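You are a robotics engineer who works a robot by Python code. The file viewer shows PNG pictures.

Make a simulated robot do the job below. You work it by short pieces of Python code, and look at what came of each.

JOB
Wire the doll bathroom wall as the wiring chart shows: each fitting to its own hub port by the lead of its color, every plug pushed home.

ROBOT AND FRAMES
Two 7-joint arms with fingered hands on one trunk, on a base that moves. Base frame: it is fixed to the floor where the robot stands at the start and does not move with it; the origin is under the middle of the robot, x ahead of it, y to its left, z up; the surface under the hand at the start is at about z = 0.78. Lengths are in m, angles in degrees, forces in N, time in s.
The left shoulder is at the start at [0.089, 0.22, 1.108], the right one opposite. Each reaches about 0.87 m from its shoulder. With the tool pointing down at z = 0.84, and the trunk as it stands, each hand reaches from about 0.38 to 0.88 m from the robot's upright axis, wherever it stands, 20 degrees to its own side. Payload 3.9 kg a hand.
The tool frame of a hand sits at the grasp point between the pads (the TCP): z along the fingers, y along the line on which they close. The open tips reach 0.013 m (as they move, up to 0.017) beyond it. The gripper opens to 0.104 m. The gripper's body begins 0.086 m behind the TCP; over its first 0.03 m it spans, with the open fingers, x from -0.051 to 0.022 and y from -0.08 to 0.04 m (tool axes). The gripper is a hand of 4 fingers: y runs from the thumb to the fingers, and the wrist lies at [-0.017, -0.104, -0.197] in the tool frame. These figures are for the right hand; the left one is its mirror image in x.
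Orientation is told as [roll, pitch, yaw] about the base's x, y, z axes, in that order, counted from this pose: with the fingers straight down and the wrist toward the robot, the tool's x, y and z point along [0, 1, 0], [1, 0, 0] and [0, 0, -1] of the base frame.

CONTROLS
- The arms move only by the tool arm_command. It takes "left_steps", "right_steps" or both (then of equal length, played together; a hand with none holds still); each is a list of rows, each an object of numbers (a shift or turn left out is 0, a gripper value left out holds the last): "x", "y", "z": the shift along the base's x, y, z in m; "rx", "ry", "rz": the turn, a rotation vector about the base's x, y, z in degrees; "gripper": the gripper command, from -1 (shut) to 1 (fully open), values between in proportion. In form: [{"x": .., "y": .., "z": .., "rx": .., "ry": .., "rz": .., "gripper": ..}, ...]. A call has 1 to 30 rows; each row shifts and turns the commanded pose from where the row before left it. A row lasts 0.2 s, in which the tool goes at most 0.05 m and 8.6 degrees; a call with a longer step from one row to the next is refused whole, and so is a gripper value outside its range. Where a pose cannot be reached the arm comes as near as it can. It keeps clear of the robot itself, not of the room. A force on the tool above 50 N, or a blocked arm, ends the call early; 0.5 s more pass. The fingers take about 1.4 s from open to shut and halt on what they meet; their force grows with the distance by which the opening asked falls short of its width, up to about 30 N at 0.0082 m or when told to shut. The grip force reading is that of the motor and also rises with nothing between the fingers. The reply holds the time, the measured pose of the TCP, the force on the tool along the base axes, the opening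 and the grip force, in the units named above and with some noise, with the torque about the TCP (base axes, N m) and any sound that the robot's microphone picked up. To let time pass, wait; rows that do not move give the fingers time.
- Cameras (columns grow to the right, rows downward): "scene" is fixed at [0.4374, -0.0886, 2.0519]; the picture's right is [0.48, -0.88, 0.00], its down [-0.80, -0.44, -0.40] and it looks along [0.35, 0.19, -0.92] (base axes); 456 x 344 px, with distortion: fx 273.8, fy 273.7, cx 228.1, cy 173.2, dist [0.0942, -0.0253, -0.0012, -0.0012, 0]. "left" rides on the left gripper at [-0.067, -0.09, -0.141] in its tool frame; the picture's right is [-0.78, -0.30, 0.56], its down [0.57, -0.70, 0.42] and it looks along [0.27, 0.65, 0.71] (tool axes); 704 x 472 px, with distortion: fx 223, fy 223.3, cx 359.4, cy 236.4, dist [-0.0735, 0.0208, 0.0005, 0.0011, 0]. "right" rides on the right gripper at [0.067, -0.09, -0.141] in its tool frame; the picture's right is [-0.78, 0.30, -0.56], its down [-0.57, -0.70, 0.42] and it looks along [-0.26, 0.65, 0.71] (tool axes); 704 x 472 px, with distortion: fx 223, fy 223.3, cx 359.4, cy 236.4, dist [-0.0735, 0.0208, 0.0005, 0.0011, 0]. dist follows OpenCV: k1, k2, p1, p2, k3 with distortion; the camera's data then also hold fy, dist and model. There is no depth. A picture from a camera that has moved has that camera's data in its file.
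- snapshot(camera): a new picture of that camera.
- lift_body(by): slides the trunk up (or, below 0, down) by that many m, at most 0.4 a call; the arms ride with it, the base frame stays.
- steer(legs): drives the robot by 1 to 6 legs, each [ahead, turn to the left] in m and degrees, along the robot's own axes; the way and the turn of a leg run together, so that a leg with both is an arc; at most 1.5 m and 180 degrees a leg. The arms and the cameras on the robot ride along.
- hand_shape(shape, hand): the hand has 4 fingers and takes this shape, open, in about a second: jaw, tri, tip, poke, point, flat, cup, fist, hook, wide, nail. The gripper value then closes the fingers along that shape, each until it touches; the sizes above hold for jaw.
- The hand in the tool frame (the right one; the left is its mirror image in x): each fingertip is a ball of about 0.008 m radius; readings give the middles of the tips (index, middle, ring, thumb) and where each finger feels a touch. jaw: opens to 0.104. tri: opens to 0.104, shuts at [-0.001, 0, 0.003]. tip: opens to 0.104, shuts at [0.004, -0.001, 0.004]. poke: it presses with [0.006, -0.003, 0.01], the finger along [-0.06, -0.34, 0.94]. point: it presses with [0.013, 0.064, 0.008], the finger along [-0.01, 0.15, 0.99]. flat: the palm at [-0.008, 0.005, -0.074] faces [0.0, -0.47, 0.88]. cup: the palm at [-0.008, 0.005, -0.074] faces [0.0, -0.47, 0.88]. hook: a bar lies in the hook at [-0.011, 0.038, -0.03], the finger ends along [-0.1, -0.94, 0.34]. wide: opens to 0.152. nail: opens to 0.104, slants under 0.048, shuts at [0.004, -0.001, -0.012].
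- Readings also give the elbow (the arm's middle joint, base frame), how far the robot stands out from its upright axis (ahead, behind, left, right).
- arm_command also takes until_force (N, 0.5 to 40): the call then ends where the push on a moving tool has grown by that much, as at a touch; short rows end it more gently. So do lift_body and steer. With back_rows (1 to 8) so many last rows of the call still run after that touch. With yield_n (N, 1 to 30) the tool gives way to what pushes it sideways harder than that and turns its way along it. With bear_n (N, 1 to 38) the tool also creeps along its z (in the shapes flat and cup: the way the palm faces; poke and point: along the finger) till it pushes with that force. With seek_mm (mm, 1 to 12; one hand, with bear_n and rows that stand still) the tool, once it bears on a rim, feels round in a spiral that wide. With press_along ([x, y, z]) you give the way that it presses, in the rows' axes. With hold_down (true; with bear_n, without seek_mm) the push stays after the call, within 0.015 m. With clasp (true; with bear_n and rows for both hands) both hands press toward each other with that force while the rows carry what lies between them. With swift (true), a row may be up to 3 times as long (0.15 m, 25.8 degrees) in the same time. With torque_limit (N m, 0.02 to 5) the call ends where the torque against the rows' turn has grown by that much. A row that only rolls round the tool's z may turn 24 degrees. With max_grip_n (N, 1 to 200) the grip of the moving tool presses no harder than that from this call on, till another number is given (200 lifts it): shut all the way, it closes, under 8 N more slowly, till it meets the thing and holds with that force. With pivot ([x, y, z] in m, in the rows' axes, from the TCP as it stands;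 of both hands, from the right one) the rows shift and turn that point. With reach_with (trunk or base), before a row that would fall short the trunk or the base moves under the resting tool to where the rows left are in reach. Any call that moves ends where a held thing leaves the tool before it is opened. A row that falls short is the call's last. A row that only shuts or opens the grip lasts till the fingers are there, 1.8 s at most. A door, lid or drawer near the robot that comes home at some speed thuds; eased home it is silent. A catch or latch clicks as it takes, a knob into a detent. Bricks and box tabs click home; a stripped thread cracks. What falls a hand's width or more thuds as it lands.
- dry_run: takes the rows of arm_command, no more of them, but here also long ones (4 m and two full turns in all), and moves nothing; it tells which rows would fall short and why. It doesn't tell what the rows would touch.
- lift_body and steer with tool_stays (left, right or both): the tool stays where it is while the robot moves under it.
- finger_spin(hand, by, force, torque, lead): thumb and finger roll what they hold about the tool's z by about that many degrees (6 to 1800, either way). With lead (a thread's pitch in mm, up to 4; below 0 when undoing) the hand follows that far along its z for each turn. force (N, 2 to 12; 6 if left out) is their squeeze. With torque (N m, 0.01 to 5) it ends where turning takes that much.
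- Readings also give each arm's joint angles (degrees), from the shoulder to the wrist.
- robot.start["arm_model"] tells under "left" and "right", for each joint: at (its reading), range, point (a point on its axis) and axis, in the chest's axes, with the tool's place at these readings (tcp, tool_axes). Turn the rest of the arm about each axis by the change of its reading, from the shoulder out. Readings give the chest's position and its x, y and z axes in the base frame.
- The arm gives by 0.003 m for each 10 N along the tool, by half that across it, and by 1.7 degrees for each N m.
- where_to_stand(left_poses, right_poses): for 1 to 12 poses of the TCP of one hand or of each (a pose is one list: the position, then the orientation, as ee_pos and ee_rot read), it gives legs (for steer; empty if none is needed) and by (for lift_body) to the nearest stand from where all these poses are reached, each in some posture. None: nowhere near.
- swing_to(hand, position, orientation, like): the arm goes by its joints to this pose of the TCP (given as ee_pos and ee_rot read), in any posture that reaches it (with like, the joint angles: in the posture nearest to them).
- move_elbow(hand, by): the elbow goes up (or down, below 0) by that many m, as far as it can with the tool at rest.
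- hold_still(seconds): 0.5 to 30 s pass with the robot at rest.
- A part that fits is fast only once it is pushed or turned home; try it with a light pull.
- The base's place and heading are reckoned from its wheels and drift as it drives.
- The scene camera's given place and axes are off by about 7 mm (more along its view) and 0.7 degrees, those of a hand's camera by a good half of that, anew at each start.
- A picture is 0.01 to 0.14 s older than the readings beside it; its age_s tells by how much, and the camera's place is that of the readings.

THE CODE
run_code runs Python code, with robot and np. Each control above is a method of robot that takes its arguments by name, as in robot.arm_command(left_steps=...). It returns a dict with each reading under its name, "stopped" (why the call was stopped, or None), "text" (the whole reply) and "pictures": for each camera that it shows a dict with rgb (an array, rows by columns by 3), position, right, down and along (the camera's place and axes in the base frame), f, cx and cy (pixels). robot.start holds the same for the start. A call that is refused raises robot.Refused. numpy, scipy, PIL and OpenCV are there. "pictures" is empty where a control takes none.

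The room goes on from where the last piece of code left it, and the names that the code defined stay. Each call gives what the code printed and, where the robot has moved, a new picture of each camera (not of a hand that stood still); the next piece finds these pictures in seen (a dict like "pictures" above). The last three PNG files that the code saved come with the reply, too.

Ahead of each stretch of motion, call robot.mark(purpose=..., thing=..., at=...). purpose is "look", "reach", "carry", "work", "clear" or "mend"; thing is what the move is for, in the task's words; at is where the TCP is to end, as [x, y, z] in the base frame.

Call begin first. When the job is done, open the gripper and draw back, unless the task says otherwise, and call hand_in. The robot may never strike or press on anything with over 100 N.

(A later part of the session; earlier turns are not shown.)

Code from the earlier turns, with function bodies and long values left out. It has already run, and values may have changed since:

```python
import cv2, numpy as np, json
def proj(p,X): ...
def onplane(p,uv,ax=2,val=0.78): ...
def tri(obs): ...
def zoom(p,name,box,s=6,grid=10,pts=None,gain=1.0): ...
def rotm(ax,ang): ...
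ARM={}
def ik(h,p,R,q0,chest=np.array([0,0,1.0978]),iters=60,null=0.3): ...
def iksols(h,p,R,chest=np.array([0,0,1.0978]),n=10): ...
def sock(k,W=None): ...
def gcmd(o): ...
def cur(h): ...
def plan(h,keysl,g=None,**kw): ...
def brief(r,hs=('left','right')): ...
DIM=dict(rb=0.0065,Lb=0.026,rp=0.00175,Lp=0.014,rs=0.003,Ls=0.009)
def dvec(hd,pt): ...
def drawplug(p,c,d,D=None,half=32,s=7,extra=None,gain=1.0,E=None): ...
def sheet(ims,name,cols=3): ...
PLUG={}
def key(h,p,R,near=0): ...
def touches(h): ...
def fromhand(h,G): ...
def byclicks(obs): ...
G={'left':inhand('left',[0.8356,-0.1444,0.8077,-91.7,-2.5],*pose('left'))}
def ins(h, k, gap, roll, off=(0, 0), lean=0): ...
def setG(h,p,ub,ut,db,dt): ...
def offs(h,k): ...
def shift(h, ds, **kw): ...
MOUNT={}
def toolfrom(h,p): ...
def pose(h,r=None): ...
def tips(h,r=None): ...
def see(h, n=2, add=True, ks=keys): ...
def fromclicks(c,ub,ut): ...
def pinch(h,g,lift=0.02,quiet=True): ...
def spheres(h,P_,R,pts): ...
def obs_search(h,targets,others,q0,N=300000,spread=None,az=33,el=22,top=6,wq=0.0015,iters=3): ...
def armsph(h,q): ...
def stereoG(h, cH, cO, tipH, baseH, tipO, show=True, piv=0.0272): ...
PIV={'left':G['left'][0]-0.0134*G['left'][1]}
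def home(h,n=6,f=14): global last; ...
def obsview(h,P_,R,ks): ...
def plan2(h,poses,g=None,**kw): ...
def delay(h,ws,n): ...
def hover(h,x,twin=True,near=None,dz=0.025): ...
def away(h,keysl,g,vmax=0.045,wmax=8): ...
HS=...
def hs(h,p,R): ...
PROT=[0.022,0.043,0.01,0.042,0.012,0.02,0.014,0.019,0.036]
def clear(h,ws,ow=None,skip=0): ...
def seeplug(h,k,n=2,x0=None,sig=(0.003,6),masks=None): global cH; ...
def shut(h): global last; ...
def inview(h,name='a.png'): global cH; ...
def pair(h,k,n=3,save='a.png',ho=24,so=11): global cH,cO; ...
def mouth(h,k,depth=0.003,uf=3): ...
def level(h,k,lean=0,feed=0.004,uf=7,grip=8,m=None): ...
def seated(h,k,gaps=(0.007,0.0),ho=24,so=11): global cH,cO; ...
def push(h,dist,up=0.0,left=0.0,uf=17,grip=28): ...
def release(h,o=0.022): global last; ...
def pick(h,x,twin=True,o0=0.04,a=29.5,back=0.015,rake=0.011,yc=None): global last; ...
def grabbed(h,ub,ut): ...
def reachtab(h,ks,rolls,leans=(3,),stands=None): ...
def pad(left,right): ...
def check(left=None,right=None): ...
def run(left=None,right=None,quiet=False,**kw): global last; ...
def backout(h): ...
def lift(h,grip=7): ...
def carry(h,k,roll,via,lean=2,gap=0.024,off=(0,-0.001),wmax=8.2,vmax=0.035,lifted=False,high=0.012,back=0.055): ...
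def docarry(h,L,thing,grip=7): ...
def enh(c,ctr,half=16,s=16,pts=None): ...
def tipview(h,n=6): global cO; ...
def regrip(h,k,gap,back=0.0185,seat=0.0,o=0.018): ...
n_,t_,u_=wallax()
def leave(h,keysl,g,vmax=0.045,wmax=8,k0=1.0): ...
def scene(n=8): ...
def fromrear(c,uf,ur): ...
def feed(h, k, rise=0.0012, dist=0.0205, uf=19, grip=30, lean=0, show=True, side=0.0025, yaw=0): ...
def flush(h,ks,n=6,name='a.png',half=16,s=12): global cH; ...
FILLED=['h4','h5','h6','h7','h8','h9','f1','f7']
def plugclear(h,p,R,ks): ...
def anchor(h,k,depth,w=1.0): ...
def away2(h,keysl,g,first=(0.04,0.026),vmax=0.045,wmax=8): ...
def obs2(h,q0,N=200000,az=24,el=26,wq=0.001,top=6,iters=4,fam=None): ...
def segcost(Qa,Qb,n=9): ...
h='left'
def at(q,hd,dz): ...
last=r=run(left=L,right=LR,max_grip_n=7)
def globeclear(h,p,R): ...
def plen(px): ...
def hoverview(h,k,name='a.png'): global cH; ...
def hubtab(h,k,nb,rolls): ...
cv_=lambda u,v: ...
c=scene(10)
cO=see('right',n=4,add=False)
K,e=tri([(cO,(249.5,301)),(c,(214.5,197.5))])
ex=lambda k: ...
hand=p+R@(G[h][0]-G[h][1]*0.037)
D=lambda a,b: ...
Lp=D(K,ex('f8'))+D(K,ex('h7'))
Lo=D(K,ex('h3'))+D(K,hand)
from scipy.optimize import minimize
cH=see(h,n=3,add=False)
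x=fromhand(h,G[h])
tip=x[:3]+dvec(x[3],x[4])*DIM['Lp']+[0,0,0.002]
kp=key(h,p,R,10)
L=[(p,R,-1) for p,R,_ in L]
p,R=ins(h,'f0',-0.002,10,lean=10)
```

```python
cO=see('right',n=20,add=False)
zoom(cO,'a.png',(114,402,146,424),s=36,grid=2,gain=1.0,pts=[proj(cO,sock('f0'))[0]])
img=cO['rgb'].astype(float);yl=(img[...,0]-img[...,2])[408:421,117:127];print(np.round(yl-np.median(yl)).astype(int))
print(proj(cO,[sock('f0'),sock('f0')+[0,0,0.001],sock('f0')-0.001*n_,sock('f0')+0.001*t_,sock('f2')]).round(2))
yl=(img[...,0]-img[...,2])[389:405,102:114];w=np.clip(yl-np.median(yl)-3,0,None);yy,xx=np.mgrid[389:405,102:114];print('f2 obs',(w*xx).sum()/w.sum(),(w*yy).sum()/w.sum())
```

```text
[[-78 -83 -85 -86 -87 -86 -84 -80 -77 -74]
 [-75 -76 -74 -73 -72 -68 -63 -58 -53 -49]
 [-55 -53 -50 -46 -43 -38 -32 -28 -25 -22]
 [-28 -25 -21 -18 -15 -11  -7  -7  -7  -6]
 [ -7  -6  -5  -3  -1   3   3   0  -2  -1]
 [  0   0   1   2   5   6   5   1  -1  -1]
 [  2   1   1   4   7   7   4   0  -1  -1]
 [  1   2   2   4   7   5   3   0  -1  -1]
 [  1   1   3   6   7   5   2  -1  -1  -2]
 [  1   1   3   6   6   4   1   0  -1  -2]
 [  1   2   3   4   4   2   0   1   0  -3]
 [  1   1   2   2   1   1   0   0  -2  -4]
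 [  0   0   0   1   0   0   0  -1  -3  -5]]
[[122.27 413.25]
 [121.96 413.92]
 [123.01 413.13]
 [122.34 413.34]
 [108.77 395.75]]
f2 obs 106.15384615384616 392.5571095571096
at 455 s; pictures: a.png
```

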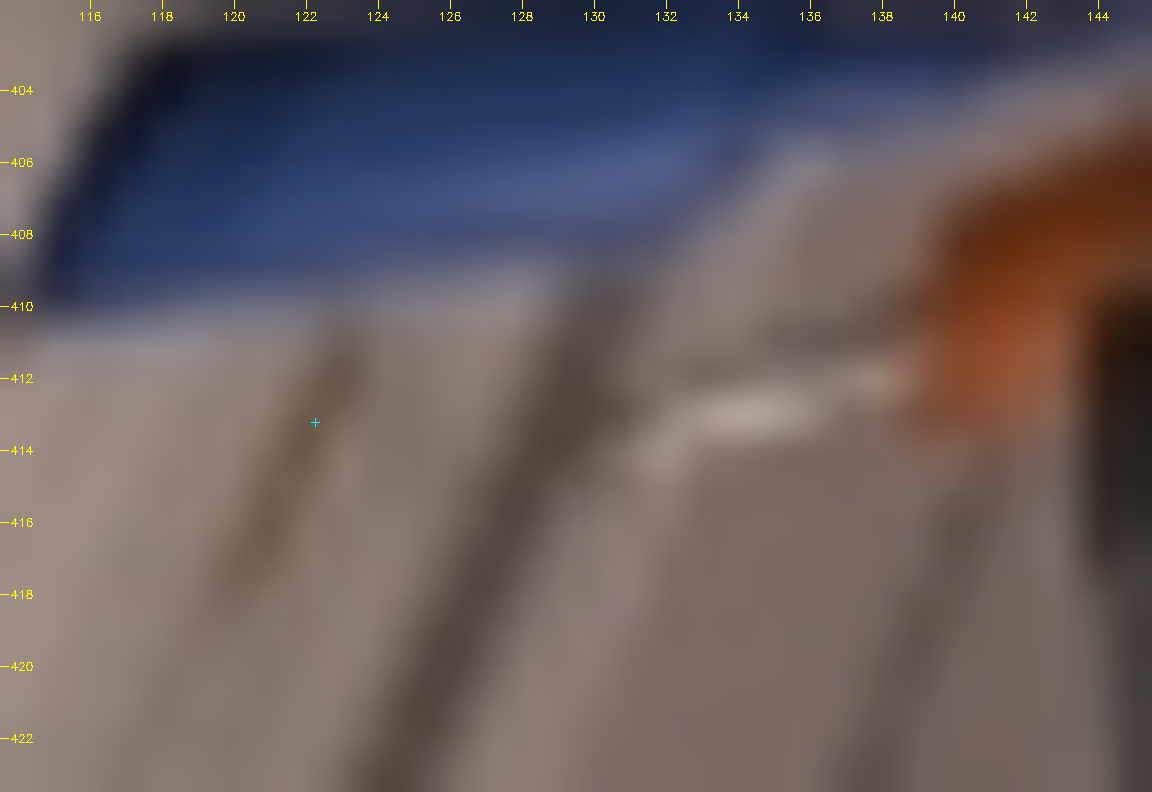

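```python
stereoG(h,cH,cO,(389.6,268.6),(371.6,273.0),(130.4,412.75),show=False)
robot.mark(purpose='work',thing='orange lead plug into the night light socket',at=[float(v) for v in pose(h)[0]+0.03*n_])
r=mouth(h,'f0'); pair(h,'f0')
cO=see('right',n=12,add=False)
sheet([enh(c,proj(c,sock('f0')-0.002*n_)[0],pts=proj(c,sock('f0'))) for c in (cH,cO)],'b.png')
```

```text
resid [array([-0.9,  0.1]), array([-0.5,  0.1])] pinch to tip 0.0307 a_eff 21.8 skew 9.6
tip minus socket (in, left, up) mm [-10.7  -1.5   1.6] heading-wall -0.7 pitch 9.9
t 456.6 stopped None
["left joints allow a turn about the tool's z of: [170.0, -50.0]"]
left {'ee_pos': [0.9146, 0.4457, 0.9146], 'ee_rot': [-30.2, 10.9, 95.2], 'ft_force': [-0.3, 0.0, -0.2], 'wrist_torque': [-0.01, 0.02, -0.01], 'opening': 0.0042, 'grip_force': 4.2, 'fingertips': [[-0.0071, 0.007, -0.0124], [0.0114, -0.002, -0.0547], [0.0303, -0.0043, -0.063], [-0.0008, -0.0138, -0.0131]], 'touch': [[-0.004, 0.0024, -0.0066], None, None, [-0.0001, -0.0074, -0.0093]], 'joint angles': [97.4, 69.1, -111.5, 62.4, -98.0, 60.4, -53.2], 'elbow': [0.4866, 0.4144, 1.196]}
chest [0.1955, 0.0003, 1.0956] [0.1965, -0.0004, 0.0]
tip minus socket (in, left, up) mm [ 1.9  0.8 -1.1] heading-wall -0.7 pitch 9.9
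predicted own base/tip [[371.5, 273.0], [389.6, 268.6]] other tip [[121.1 412.7]]
at 457 s; pictures: scene, left, a.png, b.png
```

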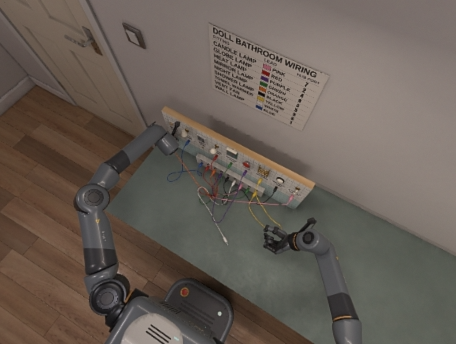

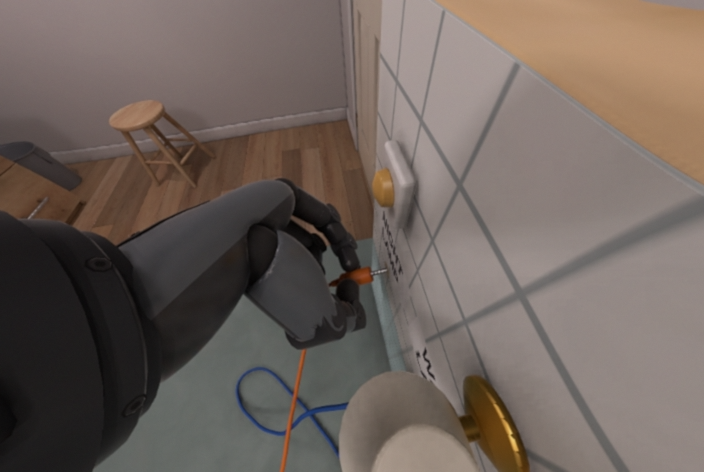

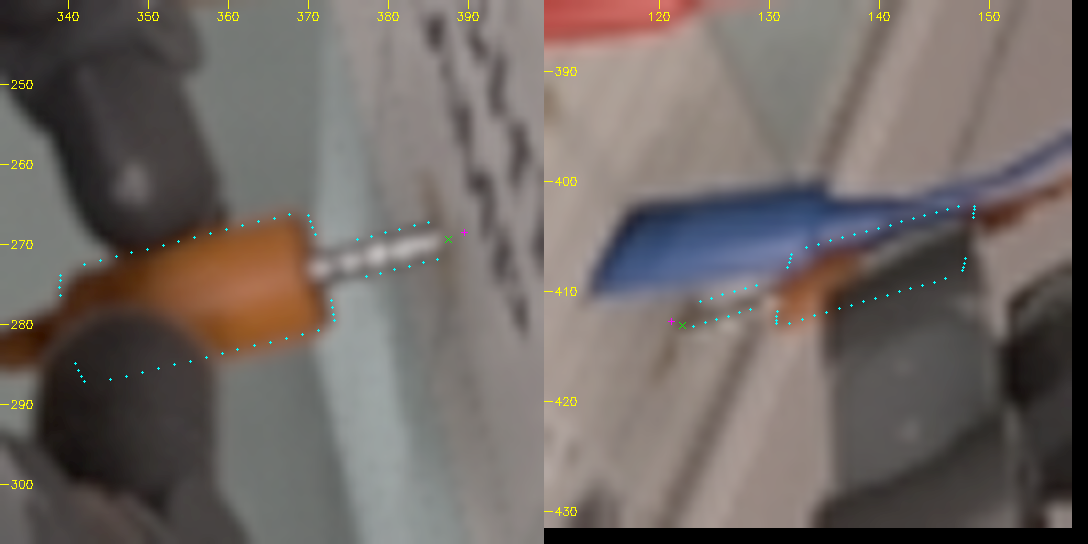

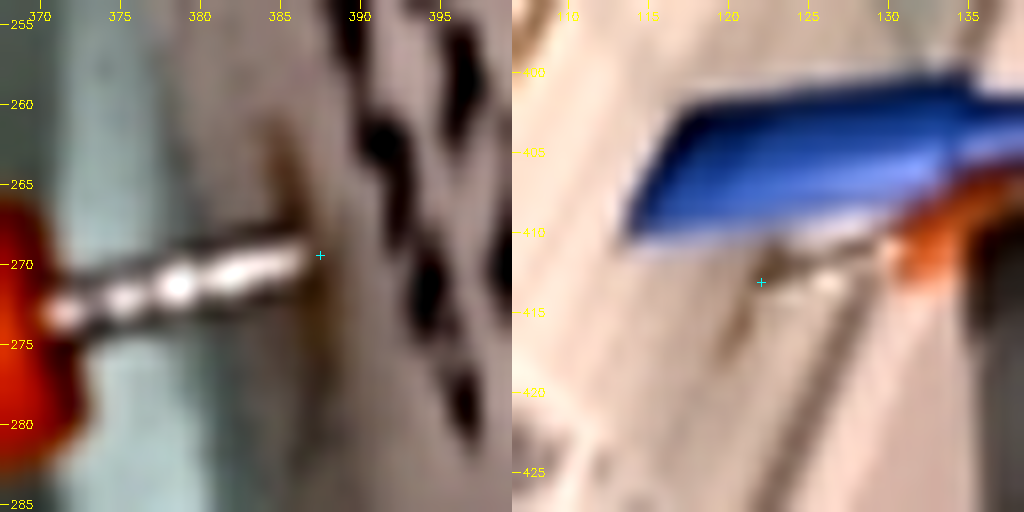

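```python
anchor(h,'f0',0.002,0.7)
p,R=pose(h);hu=-R[:,2]-n_*(-R[:,2]@n_);hu/=np.linalg.norm(hu);th=-R[:,1]-n_*(-R[:,1]@n_);th-=hu*(th@hu);th/=np.linalg.norm(th)
for ln in (0,3,5,7):
    Q=rotm(np.cross(hu,n_),-np.radians(ln));pp=sock('f0')-0.010*n_+0.0012*hu+0.0025*th-Q@R@PIV[h]
    C=hs(h,pp,Q@R);v=C-sock('f4');L_=np.c_[v@n_,v@t_,C[:,2]];o=[]
    for j in (0,1):
        lo=np.array([-PROT[j],(4-j)*0.076-0.018,1.0]);hi=np.array([0,(4-j)*0.076+0.018,1.05]);d=np.linalg.norm(np.maximum(np.maximum(lo-L_,L_-hi),0),axis=1)-HS[:,3];i=d.argmin();o.append((j,d.min().round(3),i,HS[i].round(3).tolist(),L_[i].round(3).tolist()))
    print(ln,o,(pp+Q@R@MOUNT[h][0]).round(3))
print(HS.round(3))
cH=see(h,n=3,add=False)
for z in (1.03,1.04,1.05): print(z,onplane(cH,[(375,455),(473,465),(425,425)],2,z).round(3).tolist())
```

```text
anchor mm [ 0.1 -0.8  1.4]
0 [(0, np.float64(0.004), np.int64(7), [0.008, -0.02, -0.085, 0.016], [-0.042, 0.293, 1.001]), (1, np.float64(0.001), np.int64(10), [-0.017, -0.05, -0.13, 0.042], [-0.083, 0.263, 1.033])] [0.925 0.381 1.092]
3 [(0, np.float64(0.008), np.int64(7), [0.008, -0.02, -0.085, 0.016], [-0.046, 0.293, 1.0]), (1, np.float64(0.006), np.int64(10), [-0.017, -0.05, -0.13, 0.042], [-0.088, 0.262, 1.029])] [0.917 0.381 1.091]
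5 [(0, np.float64(0.01), np.int64(7), [0.008, -0.02, -0.085, 0.016], [-0.048, 0.292, 0.998]), (1, np.float64(0.009), np.int64(10), [-0.017, -0.05, -0.13, 0.042], [-0.091, 0.262, 1.026])] [0.912 0.381 1.091]
7 [(0, np.float64(0.012), np.int64(7), [0.008, -0.02, -0.085, 0.016], [-0.05, 0.292, 0.997]), (1, np.float64(0.011), np.int64(10), [-0.017, -0.05, -0.13, 0.042], [-0.094, 0.262, 1.023])] [0.907 0.381 1.09 ]
[[ 0.008  0.02  -0.012  0.009]
 [ 0.012  0.04  -0.018  0.009]
 [ 0.012  0.05  -0.041  0.011]
 [ 0.012  0.03  -0.078  0.013]
 [ 0.    -0.022 -0.013  0.009]
 [ 0.    -0.043 -0.018  0.012]
 [ 0.    -0.055 -0.05   0.015]
 [ 0.008 -0.02  -0.085  0.016]
 [-0.032  0.026 -0.035  0.01 ]
 [-0.015 -0.01  -0.1    0.037]
 [-0.017 -0.05  -0.13   0.042]
 [-0.017 -0.104 -0.197  0.06 ]
 [ 0.072 -0.102 -0.154  0.018]]
1.03 [[0.909, 0.37, 1.03], [0.925, 0.365, 1.03], [0.919, 0.372, 1.03]]
1.04 [[0.909, 0.373, 1.04], [0.923, 0.369, 1.04], [0.917, 0.375, 1.04]]
1.05 [[0.909, 0.375, 1.05], [0.92, 0.372, 1.05], [0.916, 0.377, 1.05]]
at 457 s; pictures: none, as the robot has not moved
```

```python
r=feed(h,'f0',lean=4,dist=0.0225,uf=21,show=False)
flush(h,('f0',),n=6)
```

```text
angle 9.9 off [-0.1 -2.8  6.8]
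left clearance wall/lamps/table/other [0.003 0.01  0.137 0.43 ] at rows [0 0 0 0]
None [-1.3, -0.2, -0.3] 3.5
t 459.9 stopped None
["left joints allow a turn about the tool's z of: [170.0, -50.0]"]
left {'ee_pos': [0.9301, 0.4443, 0.9248], 'ee_rot': [-34.0, 11.2, 95.4], 'ft_force': [-12.1, 5.3, 3.1], 'wrist_torque': [-0.04, 0.03, 0.07], 'opening': 0.0022, 'grip_force': 30.0, 'fingertips': [[-0.0071, 0.007, -0.0124], [0.0112, -0.0022, -0.0568], [0.0298, -0.0036, -0.0634], [0.0032, -0.0141, -0.0132]], 'touch': [[-0.0029, 0.002, -0.0053], None, None, [0.0024, -0.0078, -0.0065]], 'joint angles': [98.0, 66.8, -112.7, 59.7, -97.8, 57.9, -50.8], 'elbow': [0.4907, 0.405, 1.1956]}
chest [0.1935, 0.0012, 1.0959] [0.1965, -0.0004, 0.1]
tips [[0.9282, 0.4538, 0.9374], [0.9212, 0.4314, 0.9365]]
touch 0 [0.9292 0.4474 0.9303]
touch 3 [0.9251 0.4369 0.9303]
at 460 s; pictures: scene, left, a.png
```

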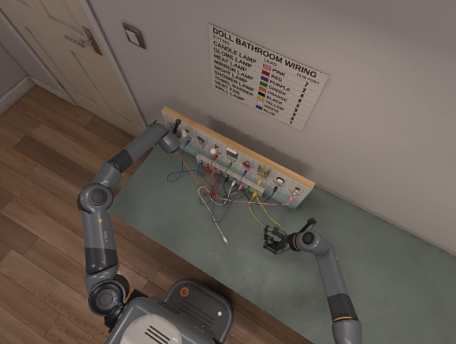

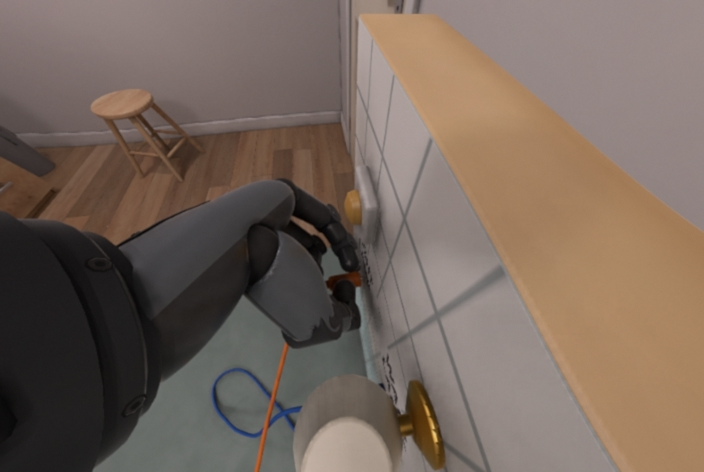

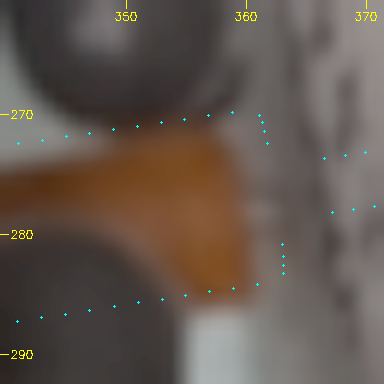

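```python
print(sock('f0'),(tips(h)[[0,3]]-sock('f0'))@n_)
cO=see('right',n=12,add=False);cH=see(h,n=8,add=False)
sheet([enh(c,proj(c,sock('f0')-0.004*n_)[0],pts=proj(c,sock('f0'))) for c in (cH,cO)],'b.png')
seated(h,'f0',(0.003,))
```

```text
[0.94007393 0.44241995 0.93069782] [-0.00859656 -0.01473173]
pinch minus socket [-9.7  0.7  3.9]
at 460 s; pictures: b.png, a.png
```

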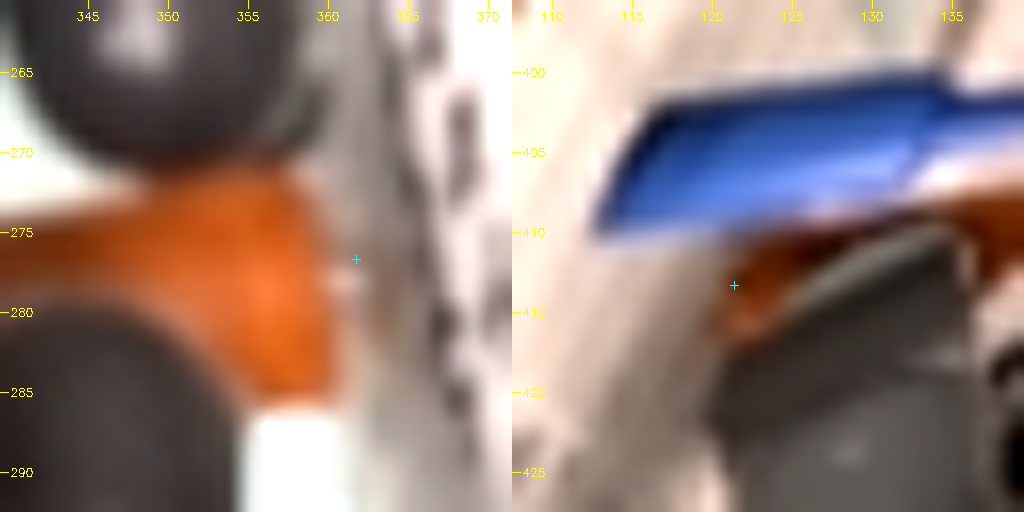

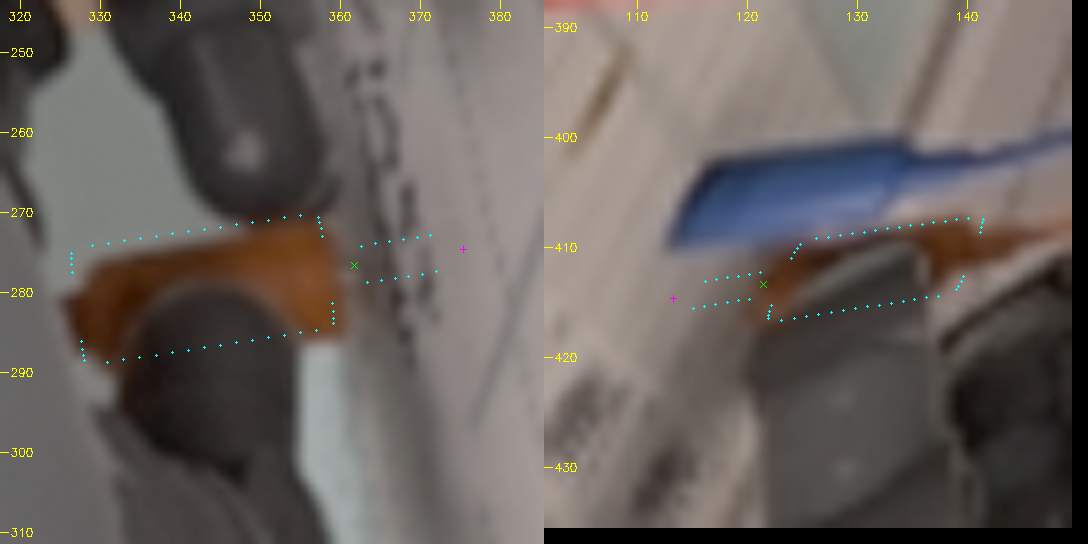

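```python
robot.mark(purpose='mend',thing='orange lead plug, not yet home in the night light socket',at=[float(v) for v in pose(h)[0]-0.021*n_])
regrip(h,'f0',0.002,back=0.0285,seat=-0.0012)
print(last[h+'_opening'],last[h+'_grip_force'],last[h+'_ft_force'])
seated(h,'f0',(0.002,))
```

```text
None 0.0203 [-0.5, 0.1, -0.2] None []
pinch minus socket [-13.6  -2.4   0.8]
t 464.5 stopped None
["left joints allow a turn about the tool's z of: [180.0, -70.0]"]
left {'ee_pos': [0.9133, 0.444, 0.9219], 'ee_rot': [-34.1, 11.4, 95.1], 'ft_force': [1.0, 0.1, 2.4], 'mean force': [0.17, 0.45, 0.45], 'wrist_torque': [-0.01, 0.03, 0.02], 'opening': 0.0031, 'grip_force': 22.9, 'fingertips': [[-0.0082, 0.0081, -0.0131], [0.0111, -0.0032, -0.0495], [0.0296, -0.0072, -0.059], [-0.0001, -0.0128, -0.0128]], 'touch': [[-0.0068, 0.003, -0.005], None, None, [-0.0051, -0.0092, -0.0046]], 'joint angles': [99.6, 71.1, -113.6, 66.8, -100.4, 57.8, -47.5], 'elbow': [0.4754, 0.4176, 1.2009]}
chest [0.1952, -0.0006, 1.0968] [0.1965, -0.0004, 0.0]
tips [[0.9118, 0.4549, 0.9354], [0.9072, 0.433, 0.9349]]
touch 0 [0.9157 0.4487 0.9291]
touch 3 [0.9156 0.4365 0.9303]
0.0031 22.9 [1.0, 0.1, 2.4]
pinch minus socket [-29.9  -0.2  -0.2]
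at 465 s; pictures: scene, left, a.png
```

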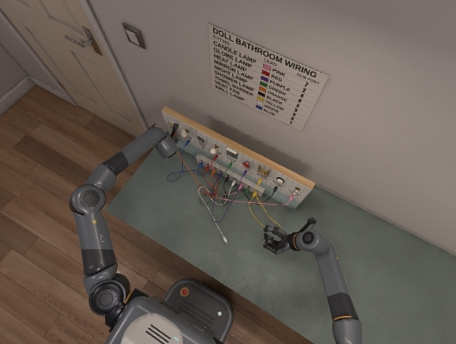

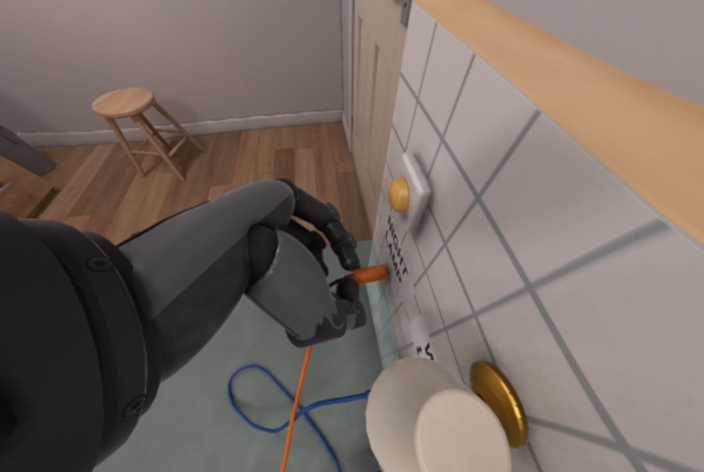

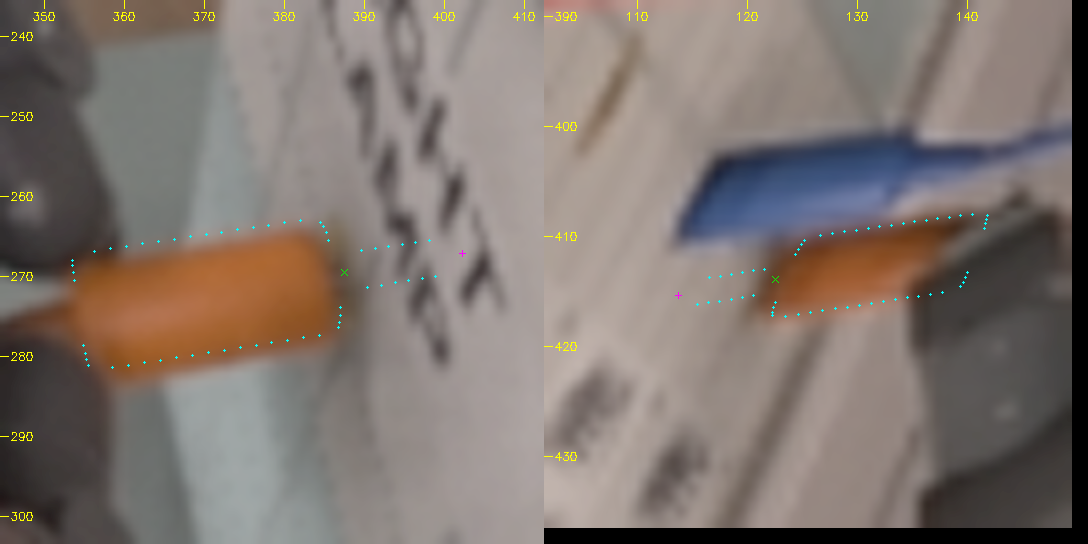

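```python
robot.mark(purpose='work',thing='orange lead plug into the night light socket',at=[float(v) for v in pose(h)[0]+0.004*n_])
r=push(h,0.015,left=-0.0015,up=0.001,uf=22,grip=30)
flush(h,('f0',),n=6,half=22)
```

```text
t 466.2 stopped None
["left joints allow a turn about the tool's z of: [170.0, -50.0]", 'heard: snap']
left {'ee_pos': [0.9231, 0.433, 0.9199], 'ee_rot': [-33.7, 11.4, 94.9], 'ft_force': [-14.6, -11.6, -1.0], 'wrist_torque': [0.01, -0.12, 0.2], 'opening': 0.0, 'grip_force': 30.1, 'fingertips': [[-0.0061, -0.0153, -0.023], [0.0112, -0.0018, -0.0571], [0.0301, -0.004, -0.0638], [0.0059, 0.0038, -0.0166]], 'touch': [None, None, None, [0.0009, 0.0086, -0.0107]], 'joint angles': [98.5, 68.4, -112.9, 63.4, -99.1, 58.1, -48.6], 'elbow': [0.4871, 0.4092, 1.2013]}
chest [0.1927, -0.002, 1.0962] [0.1964, -0.0004, -0.1]
tips [[0.9163, 0.4218, 0.945], [0.9085, 0.4376, 0.9295]]
touch 3 [0.9156 0.4425 0.9264]
at 466 s; pictures: scene, right, left, a.png
```

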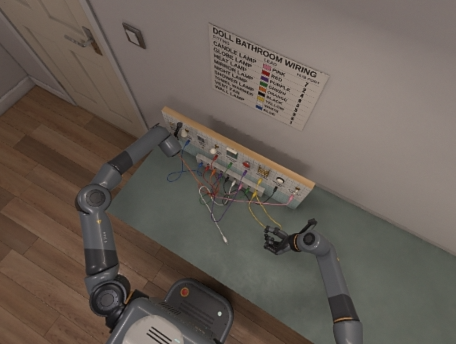

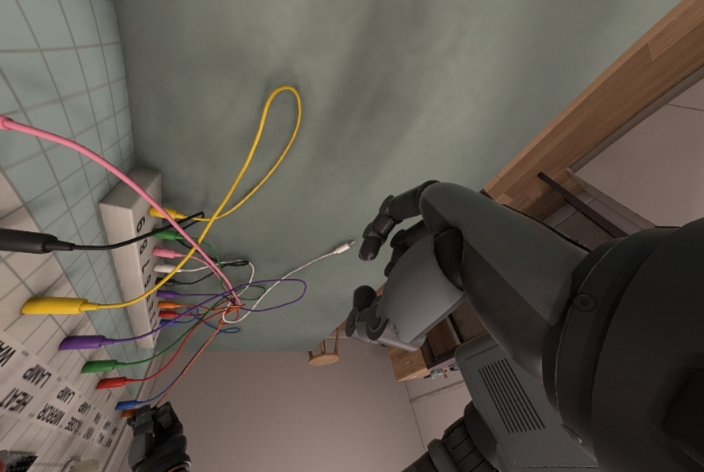

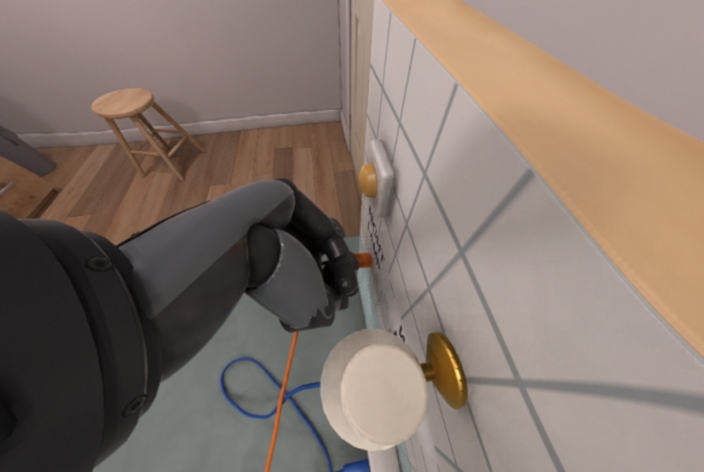

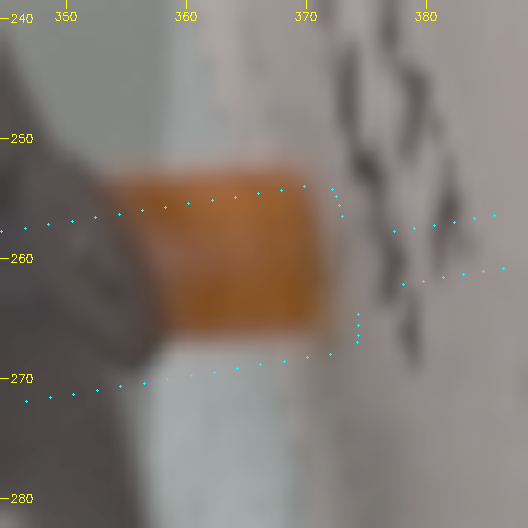

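```python
robot.mark(purpose='clear',thing='orange lead plug in the night light socket',at=[float(v) for v in pose(h)[0]-0.003*n_])
d=-0.003*n_
last=robot.arm_command(left_steps=[dict(x=float(d[0]),y=float(d[1]),gripper=gcmd(0.024)),dict(gripper=gcmd(0.024))])
brief(last,[h]);touches(h)
flush(h,('f0','f1'),n=8,half=22)
```

```text
t 467.1 stopped None
["left joints allow a turn about the tool's z of: [170.0, -60.0]"]
left {'ee_pos': [0.9244, 0.4441, 0.9189], 'ee_rot': [-34.0, 11.4, 95.1], 'ft_force': [0.1, 0.5, 0.6], 'wrist_torque': [0.0, 0.02, -0.01], 'opening': 0.0281, 'grip_force': 0.0, 'fingertips': [[-0.0092, 0.0217, -0.0121], [0.0109, -0.0035, -0.046], [0.0301, -0.0073, -0.0545], [0.0001, -0.0212, -0.0134]], 'joint angles': [98.4, 68.7, -112.7, 62.9, -99.2, 57.7, -49.2], 'elbow': [0.4857, 0.4124, 1.1978]}
chest [0.1952, 0.0001, 1.0956] [0.1967, -0.0004, 0.1]
tips [[0.9231, 0.4684, 0.9295], [0.9185, 0.4249, 0.9339]]
at 467 s; pictures: scene, right, left, a.png
```

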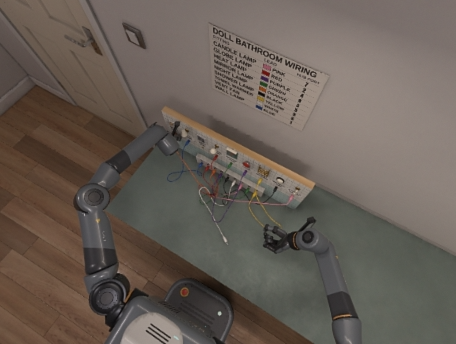

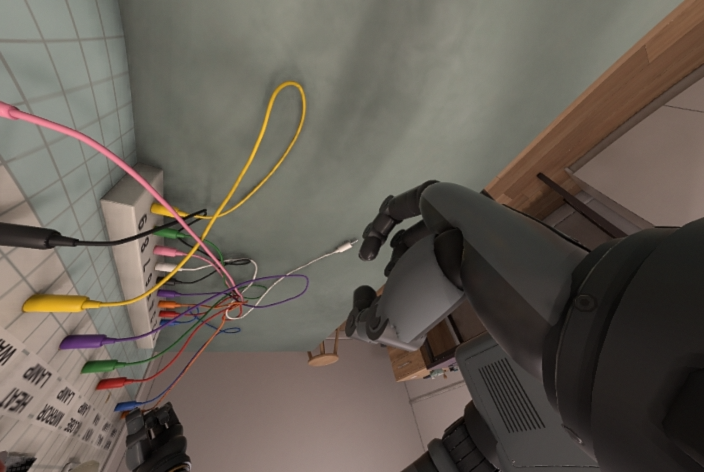

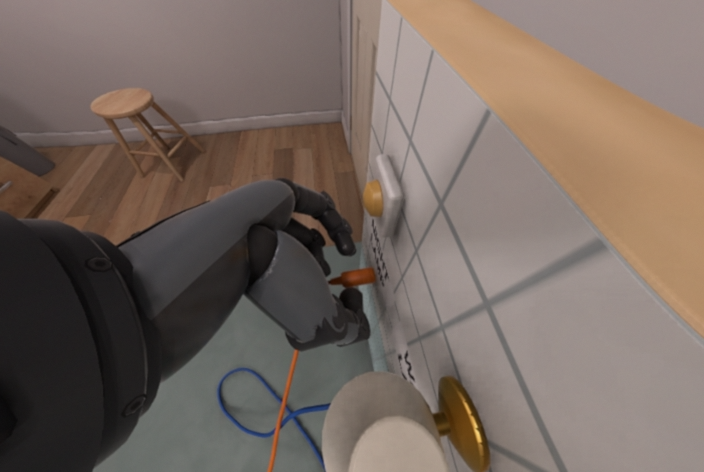

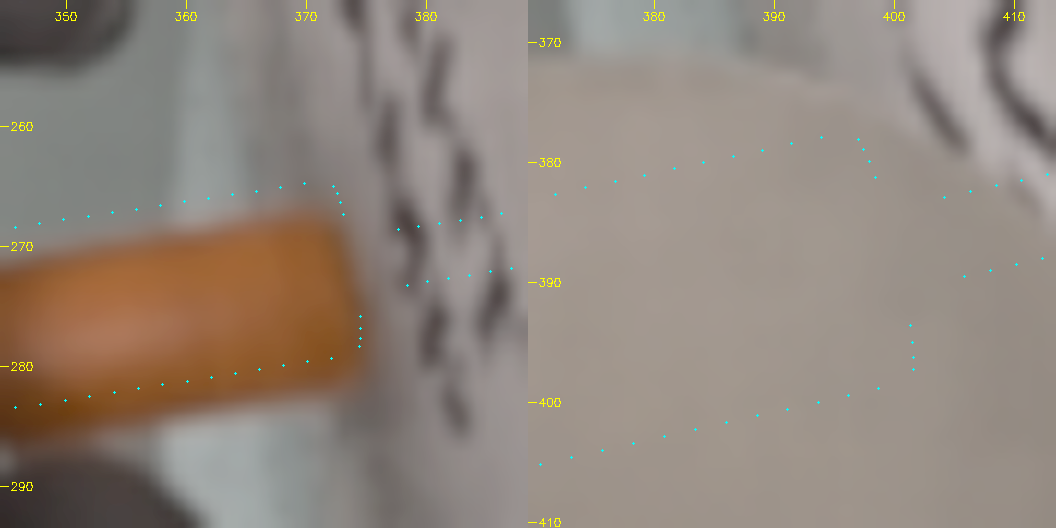

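```python
FILLED.append('f0')
c=scene(12);zoom(c,'a.png',(165,140,265,260),s=9,gain=1.3)
cO=see('right',n=6,add=False);zoom(cO,'b.png',(130,220,370,400),s=6,gain=1.3)
```

```text
at 467 s; pictures: a.png, b.png
```

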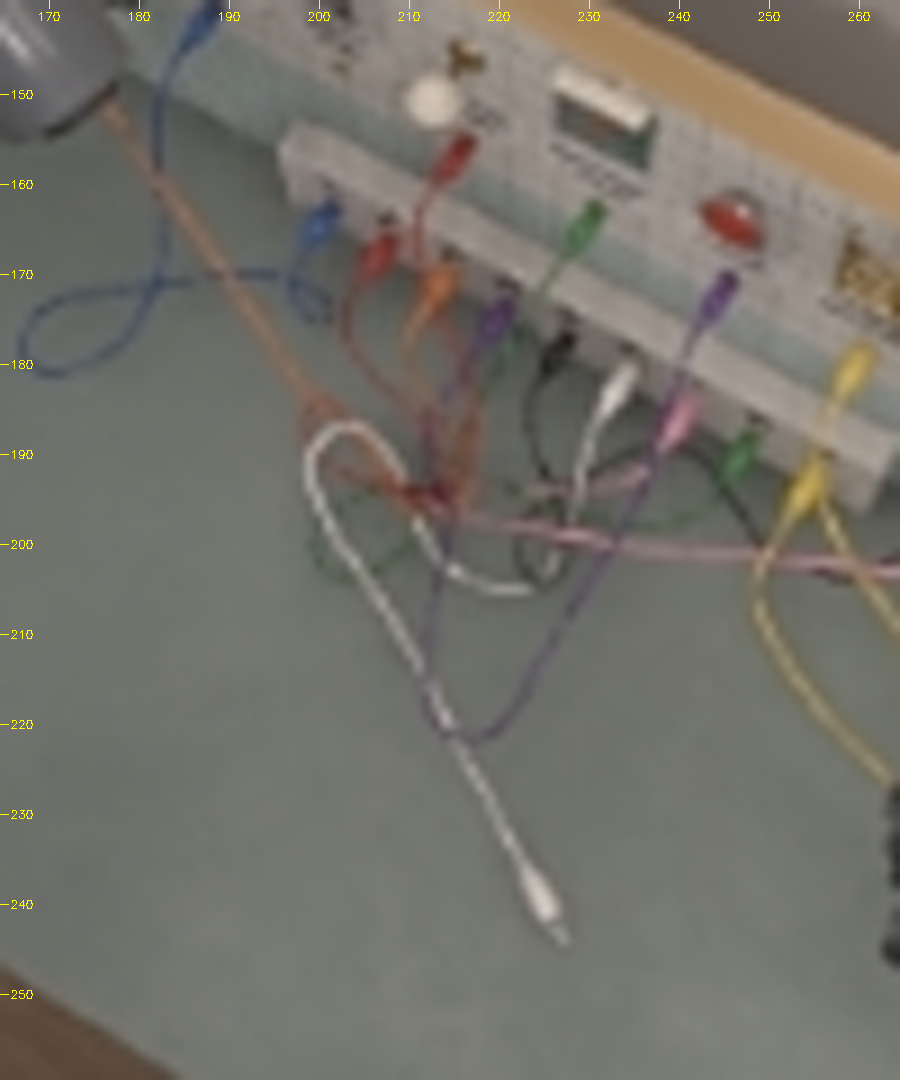

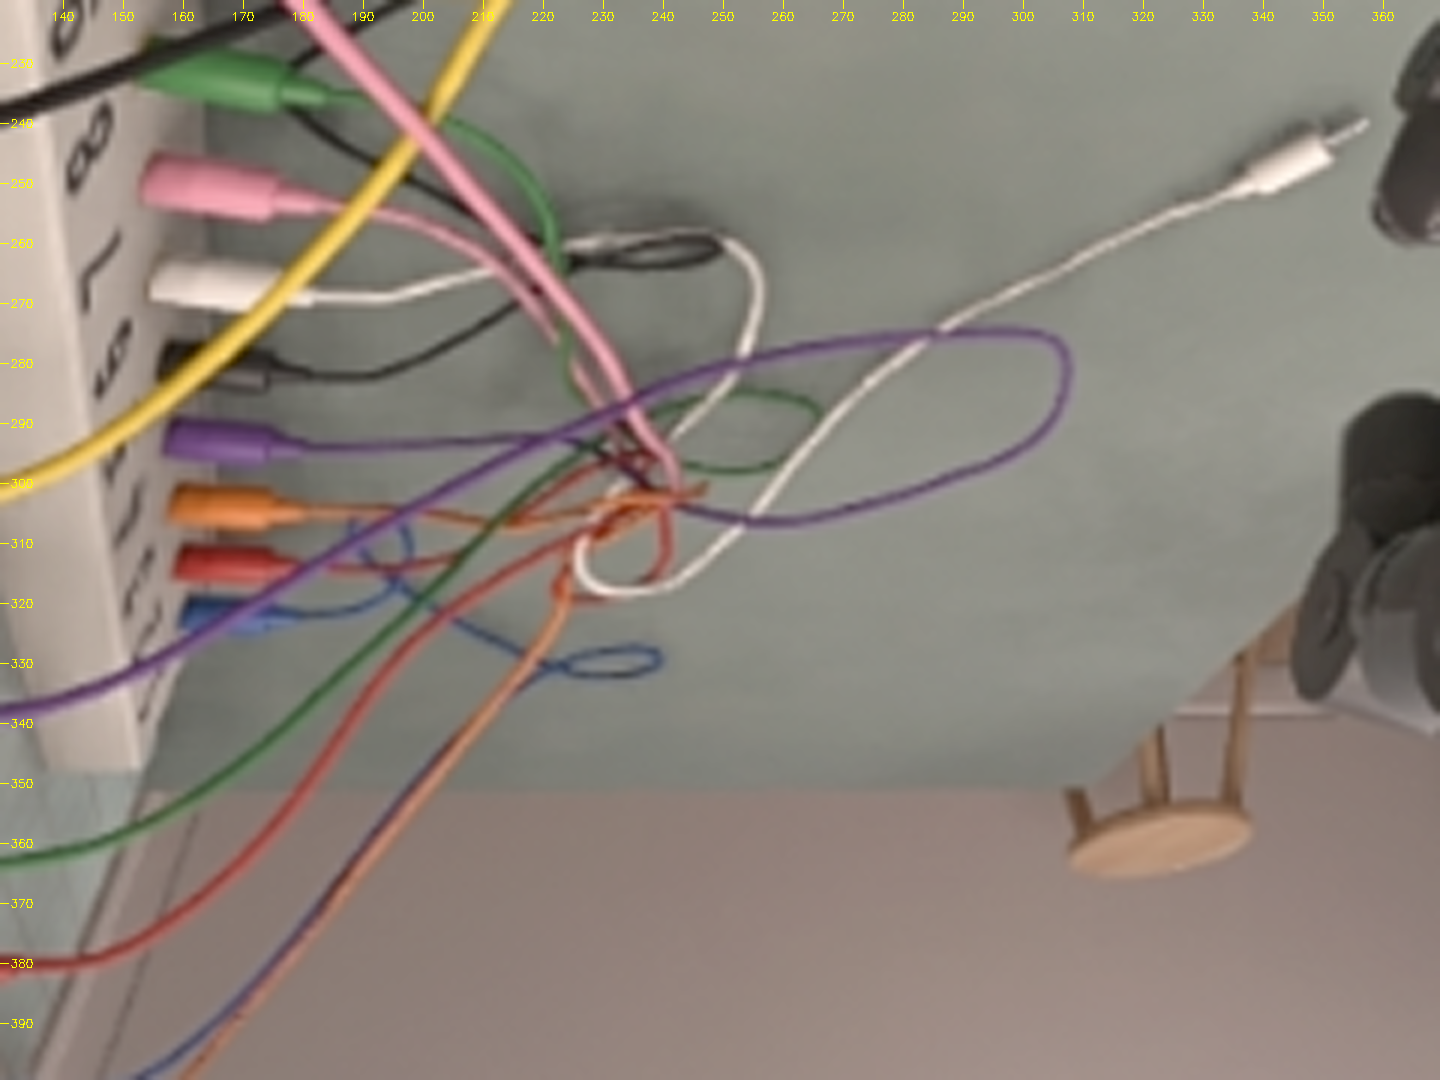

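```python
PLUG['wh1']=fromrear(c,(225.7,241.7),(223.0,236.4));print(PLUG['wh1'].round(3))
print(fromrear(cO,(350.3,244.2),(339.3,249.6)).round(3))
hv=hover(h,PLUG['wh1'],twin=False,near=-110,dz=0.02);print(hv)
OC=np.array([[0.903,0.443,0.931],[0.888,0.438,0.929],[0.876,0.42,0.924],[0.866,0.39,0.915],[0.80,0.22,0.855]]);OCd=np.vstack([np.linspace(a,b,10) for a,b in zip(OC[:-1],OC[1:])])
cH=see(h,n=2,add=False);print(proj(cH,OC).round(0).tolist(),proj(cO,OC).round(0).tolist())
k0=cur(h);print(k0)
L=away2(h,[((0.83,0.41,0.965),-5,32,-8),((0.72,0.25,0.94),-45,29.5,-4),((0.635,0.09,0.875),-95,29.5,-3),hv],0.024,first=(0.022,0.026))
print(len(L),check(left=L));clear(h,L)
for p,R,g in L:
    C=hs(h,p,R);print(p.round(3), np.round(key(h,p,R,-50)[1:],0),plugclear(h,p,R,['f1']),round((np.linalg.norm(C[:,None]-OCd[None],axis=2)-HS[:,3:4]).min(),3))
print([ (np.round(q).tolist(),round(m,1)) for q,m,_ in iksols(h,*L[-1][:2],chest=np.array([0.195,0,1.098]),n=24)])
print(ARM[h]['rng'].round(0).tolist())
```

```text
[ 6.29000e-01  3.00000e-03  7.86000e-01 -1.23928e+02  0.00000e+00]
[ 6.28000e-01  4.00000e-03  7.86000e-01 -1.24311e+02  0.00000e+00]
(array([0.63873197, 0.01280255, 0.79715566]), np.float64(-112.92806350007223), 29.5, -3)
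[[324.0, 280.0], [305.0, 291.0], [291.0, 321.0], [283.0, 371.0], [42.0, 1304.0]] [[148.0, 410.0], [157.0, 407.0], [165.0, 402.0], [172.0, 392.0], [222.0, 330.0]]
(array([0.92526844, 0.44352595, 0.9194915 ]), np.float64(5.113172957291247), np.float64(33.86332176865441), np.float64(-11.343812084208265))
18 every row is in reach
left clearance wall/lamps/table/other [0.022 0.004 0.02  0.149] at rows [ 0  0 17 17]
[0.911 0.445 0.935] [  5.  34. -11.] {'f1': 30} 0.017
[0.875 0.433 0.953] [  1.  33. -10.] {'f1': 42} 0.032
[0.841 0.41  0.959] [-5. 32. -9.] {'f1': 65} 0.049
[0.813 0.381 0.959] [-12.  32.  -7.] {'f1': 79} 0.064
[0.79  0.352 0.956] [-20.  31.  -7.] {'f1': 87} 0.075
[0.769 0.322 0.951] [-27.  31.  -6.] {'f1': 98} 0.082
[0.75  0.293 0.946] [-35.  30.  -5.] {'f1': 117} 0.089
[0.733 0.265 0.939] [-42.  30.  -5.] {'f1': 136} 0.093
[0.716 0.238 0.932] [-50.  30.  -4.] {'f1': 158} 0.096
[0.701 0.213 0.923] [-57.  30.  -4.] {'f1': 182} 0.098
[0.687 0.188 0.914] [-65.  30.  -4.] {'f1': 207} 0.101
[0.674 0.163 0.905] [-72.  30.  -3.] {'f1': 235} 0.111
[0.662 0.139 0.894] [-80.  30.  -3.] {'f1': 262} 0.122
[0.651 0.113 0.881] [-87.  30.  -3.] {'f1': 277} 0.134
[0.642 0.087 0.865] [-95.  30.  -3.] {'f1': 293} 0.148
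[0.638 0.058 0.842] [-102.   30.   -3.] {'f1': 310} 0.159
[0.638 0.028 0.812] [-109.   29.   -3.] {'f1': 308} 0.164
[0.639 0.013 0.797] [-113.   30.   -3.] {'f1': 306} 0.169
[([62.0, 69.0, -79.0, 115.0, -106.0, 28.0, -129.0], np.float64(29.3)), ([102.0, 61.0, -121.0, 115.0, -117.0, 8.0, -96.0], np.float64(25.9)), ([7.0, 28.0, -31.0, 130.0, 37.0, -74.0, 37.0], np.float64(14.2)), ([42.0, 66.0, -70.0, 132.0, 41.0, -39.0, 74.0], np.float64(11.8)), ([-2.0, -9.0, 0.0, 117.0, -152.0, 92.0, 172.0], np.float64(0.0))]
[[-66.0, 170.0], [-23.0, 147.0], [-147.0, 147.0], [2.0, 144.0], [-164.0, 164.0], [-115.0, 115.0], [-172.0, 172.0]]
at 467 s; pictures: scene
```

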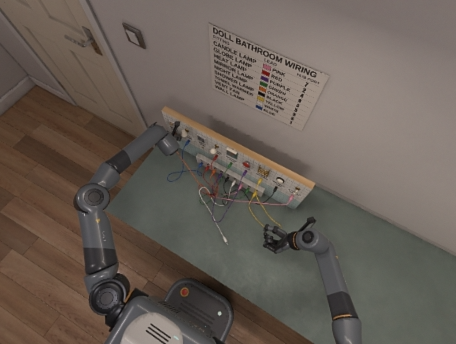

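```python
L=away2(h,[((0.825,0.405,0.96),-5,32,-8),((0.72,0.25,0.94),-45,29.5,-4),((0.635,0.09,0.875),-95,29.5,-3),hv],0.024,first=(0.03,0.023))
print(len(L),check(left=L));clear(h,L)
q=np.array(last[h+'_joint_angles'] if h+'_joint_angles' in last else [98.4,68.7,-112.7,62.9,-99.2,57.7,-49.2],float)
for p,R,g in L:
    q,e,mg,pts=ik(h,p,R,q,np.array([0.195,0,1.096]),iters=30);C=hs(h,p,R)
    print(p.round(3),np.round(q).astype(int),round(e,4),np.round(pts[3],2),round((np.linalg.norm(C[:,None]-OCd[None],axis=2)-HS[:,3:4]).min(),3))
```

```text
18 every row is in reach
left clearance wall/lamps/table/other [0.025 0.007 0.02  0.149] at rows [ 0  0 17 17]
[0.908 0.445 0.932] [  89   75  -94   69 -110   65  -50] 0.0 [0.47 0.44 1.18] 0.015
[0.871 0.433 0.948] [  87   83  -88   81 -113   69  -50] 0.0 [0.43 0.46 1.18] 0.029
[0.837 0.408 0.955] [  85   89  -84   93 -114   70  -52] 0.0 [0.4  0.47 1.19] 0.048
[0.811 0.379 0.955] [  82   93  -80  102 -115   69  -55] 0.0 [0.38 0.48 1.19] 0.063
[0.788 0.35  0.953] [  79   97  -76  109 -115   67  -58] 0.0 [0.37 0.49 1.19] 0.074
[0.768 0.321 0.949] [  75   99  -72  115 -115   65  -61] 0.0 [0.35 0.49 1.19] 0.082
[0.75  0.293 0.944] [  71  101  -68  120 -115   62  -65] 0.0 [0.34 0.49 1.18] 0.088
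[0.732 0.266 0.939] [  67  102  -64  124 -114   58  -69] 0.0 [0.34 0.49 1.18] 0.092
[0.716 0.239 0.932] [  62  102  -60  127 -114   55  -73] 0.0 [0.33 0.5  1.18] 0.096
[0.701 0.213 0.924] [  57  102  -57  129 -114   51  -78] 0.0 [0.33 0.5  1.18] 0.098
[0.687 0.188 0.915] [  53  101  -53  131 -113   48  -83] 0.0 [0.34 0.5  1.17] 0.101
[0.674 0.164 0.905] [  49   99  -51  131 -112   45  -90] 0.0 [0.34 0.5  1.16] 0.11
[0.662 0.139 0.894] [  47   96  -50  131 -112   42  -97] 0.0 [0.35 0.5  1.15] 0.122
[0.651 0.114 0.881] [  47   92  -52  131 -111   40 -104] 0.0 [0.37 0.5  1.13] 0.134
[0.642 0.087 0.865] [  49   87  -57  129 -110   38 -111] 0.0 [0.39 0.49 1.11] 0.148
[0.638 0.058 0.842] [  54   81  -66  125 -110   35 -118] 0.0 [0.41 0.48 1.1 ] 0.159
[0.638 0.028 0.812] [  61   73  -77  119 -108   30 -124] 0.0 [0.45 0.46 1.09] 0.164
[0.639 0.013 0.797] [  67   69  -85  115 -105   26 -128] 0.0 [0.47 0.44 1.1 ] 0.169
at 467 s; pictures: scene
```

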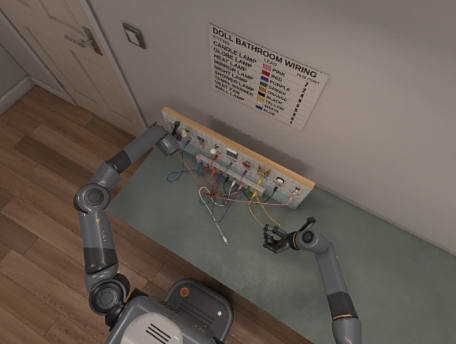

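```python
robot.mark(purpose='reach',thing='free plug of the white lead',at=[float(v) for v in L[-1][0]])
r=run(left=L); hoverview(h,'wh1')
cO=see('right',n=6,add=False)
zoom(cO,'b.png',(40,220,400,430),s=4,gain=1.3)
sheet([drawplug(cO,sock(k),n_,half=22,s=10,gain=1.5) for k in ('f3','f1','f0')],'c.png',cols=4)
```

```text
t 471.4 stopped None
["left joints allow a turn about the tool's z of: [150.0, -360.0]"]
left {'ee_pos': [0.6397, 0.0096, 0.7988], 'ee_rot': [-29.9, 3.2, -23.2], 'ft_force': [-0.2, -0.6, 0.2], 'wrist_torque': [-0.01, -0.03, -0.01], 'opening': 0.0246, 'grip_force': 0.1, 'fingertips': [[-0.009, 0.0182, -0.0109], [0.0109, -0.0035, -0.046], [0.0301, -0.0073, -0.0545], [0.0001, -0.0212, -0.0134]], 'joint angles': [102.4, 61.2, -121.4, 114.4, -112.1, 7.5, -100.9], 'elbow': [0.509, 0.3774, 1.2051]}
chest [0.196, 0.0003, 1.0957] [0.1965, -0.0004, 0.0]
at 471 s; pictures: scene, left, a.png, b.png, c.png
```

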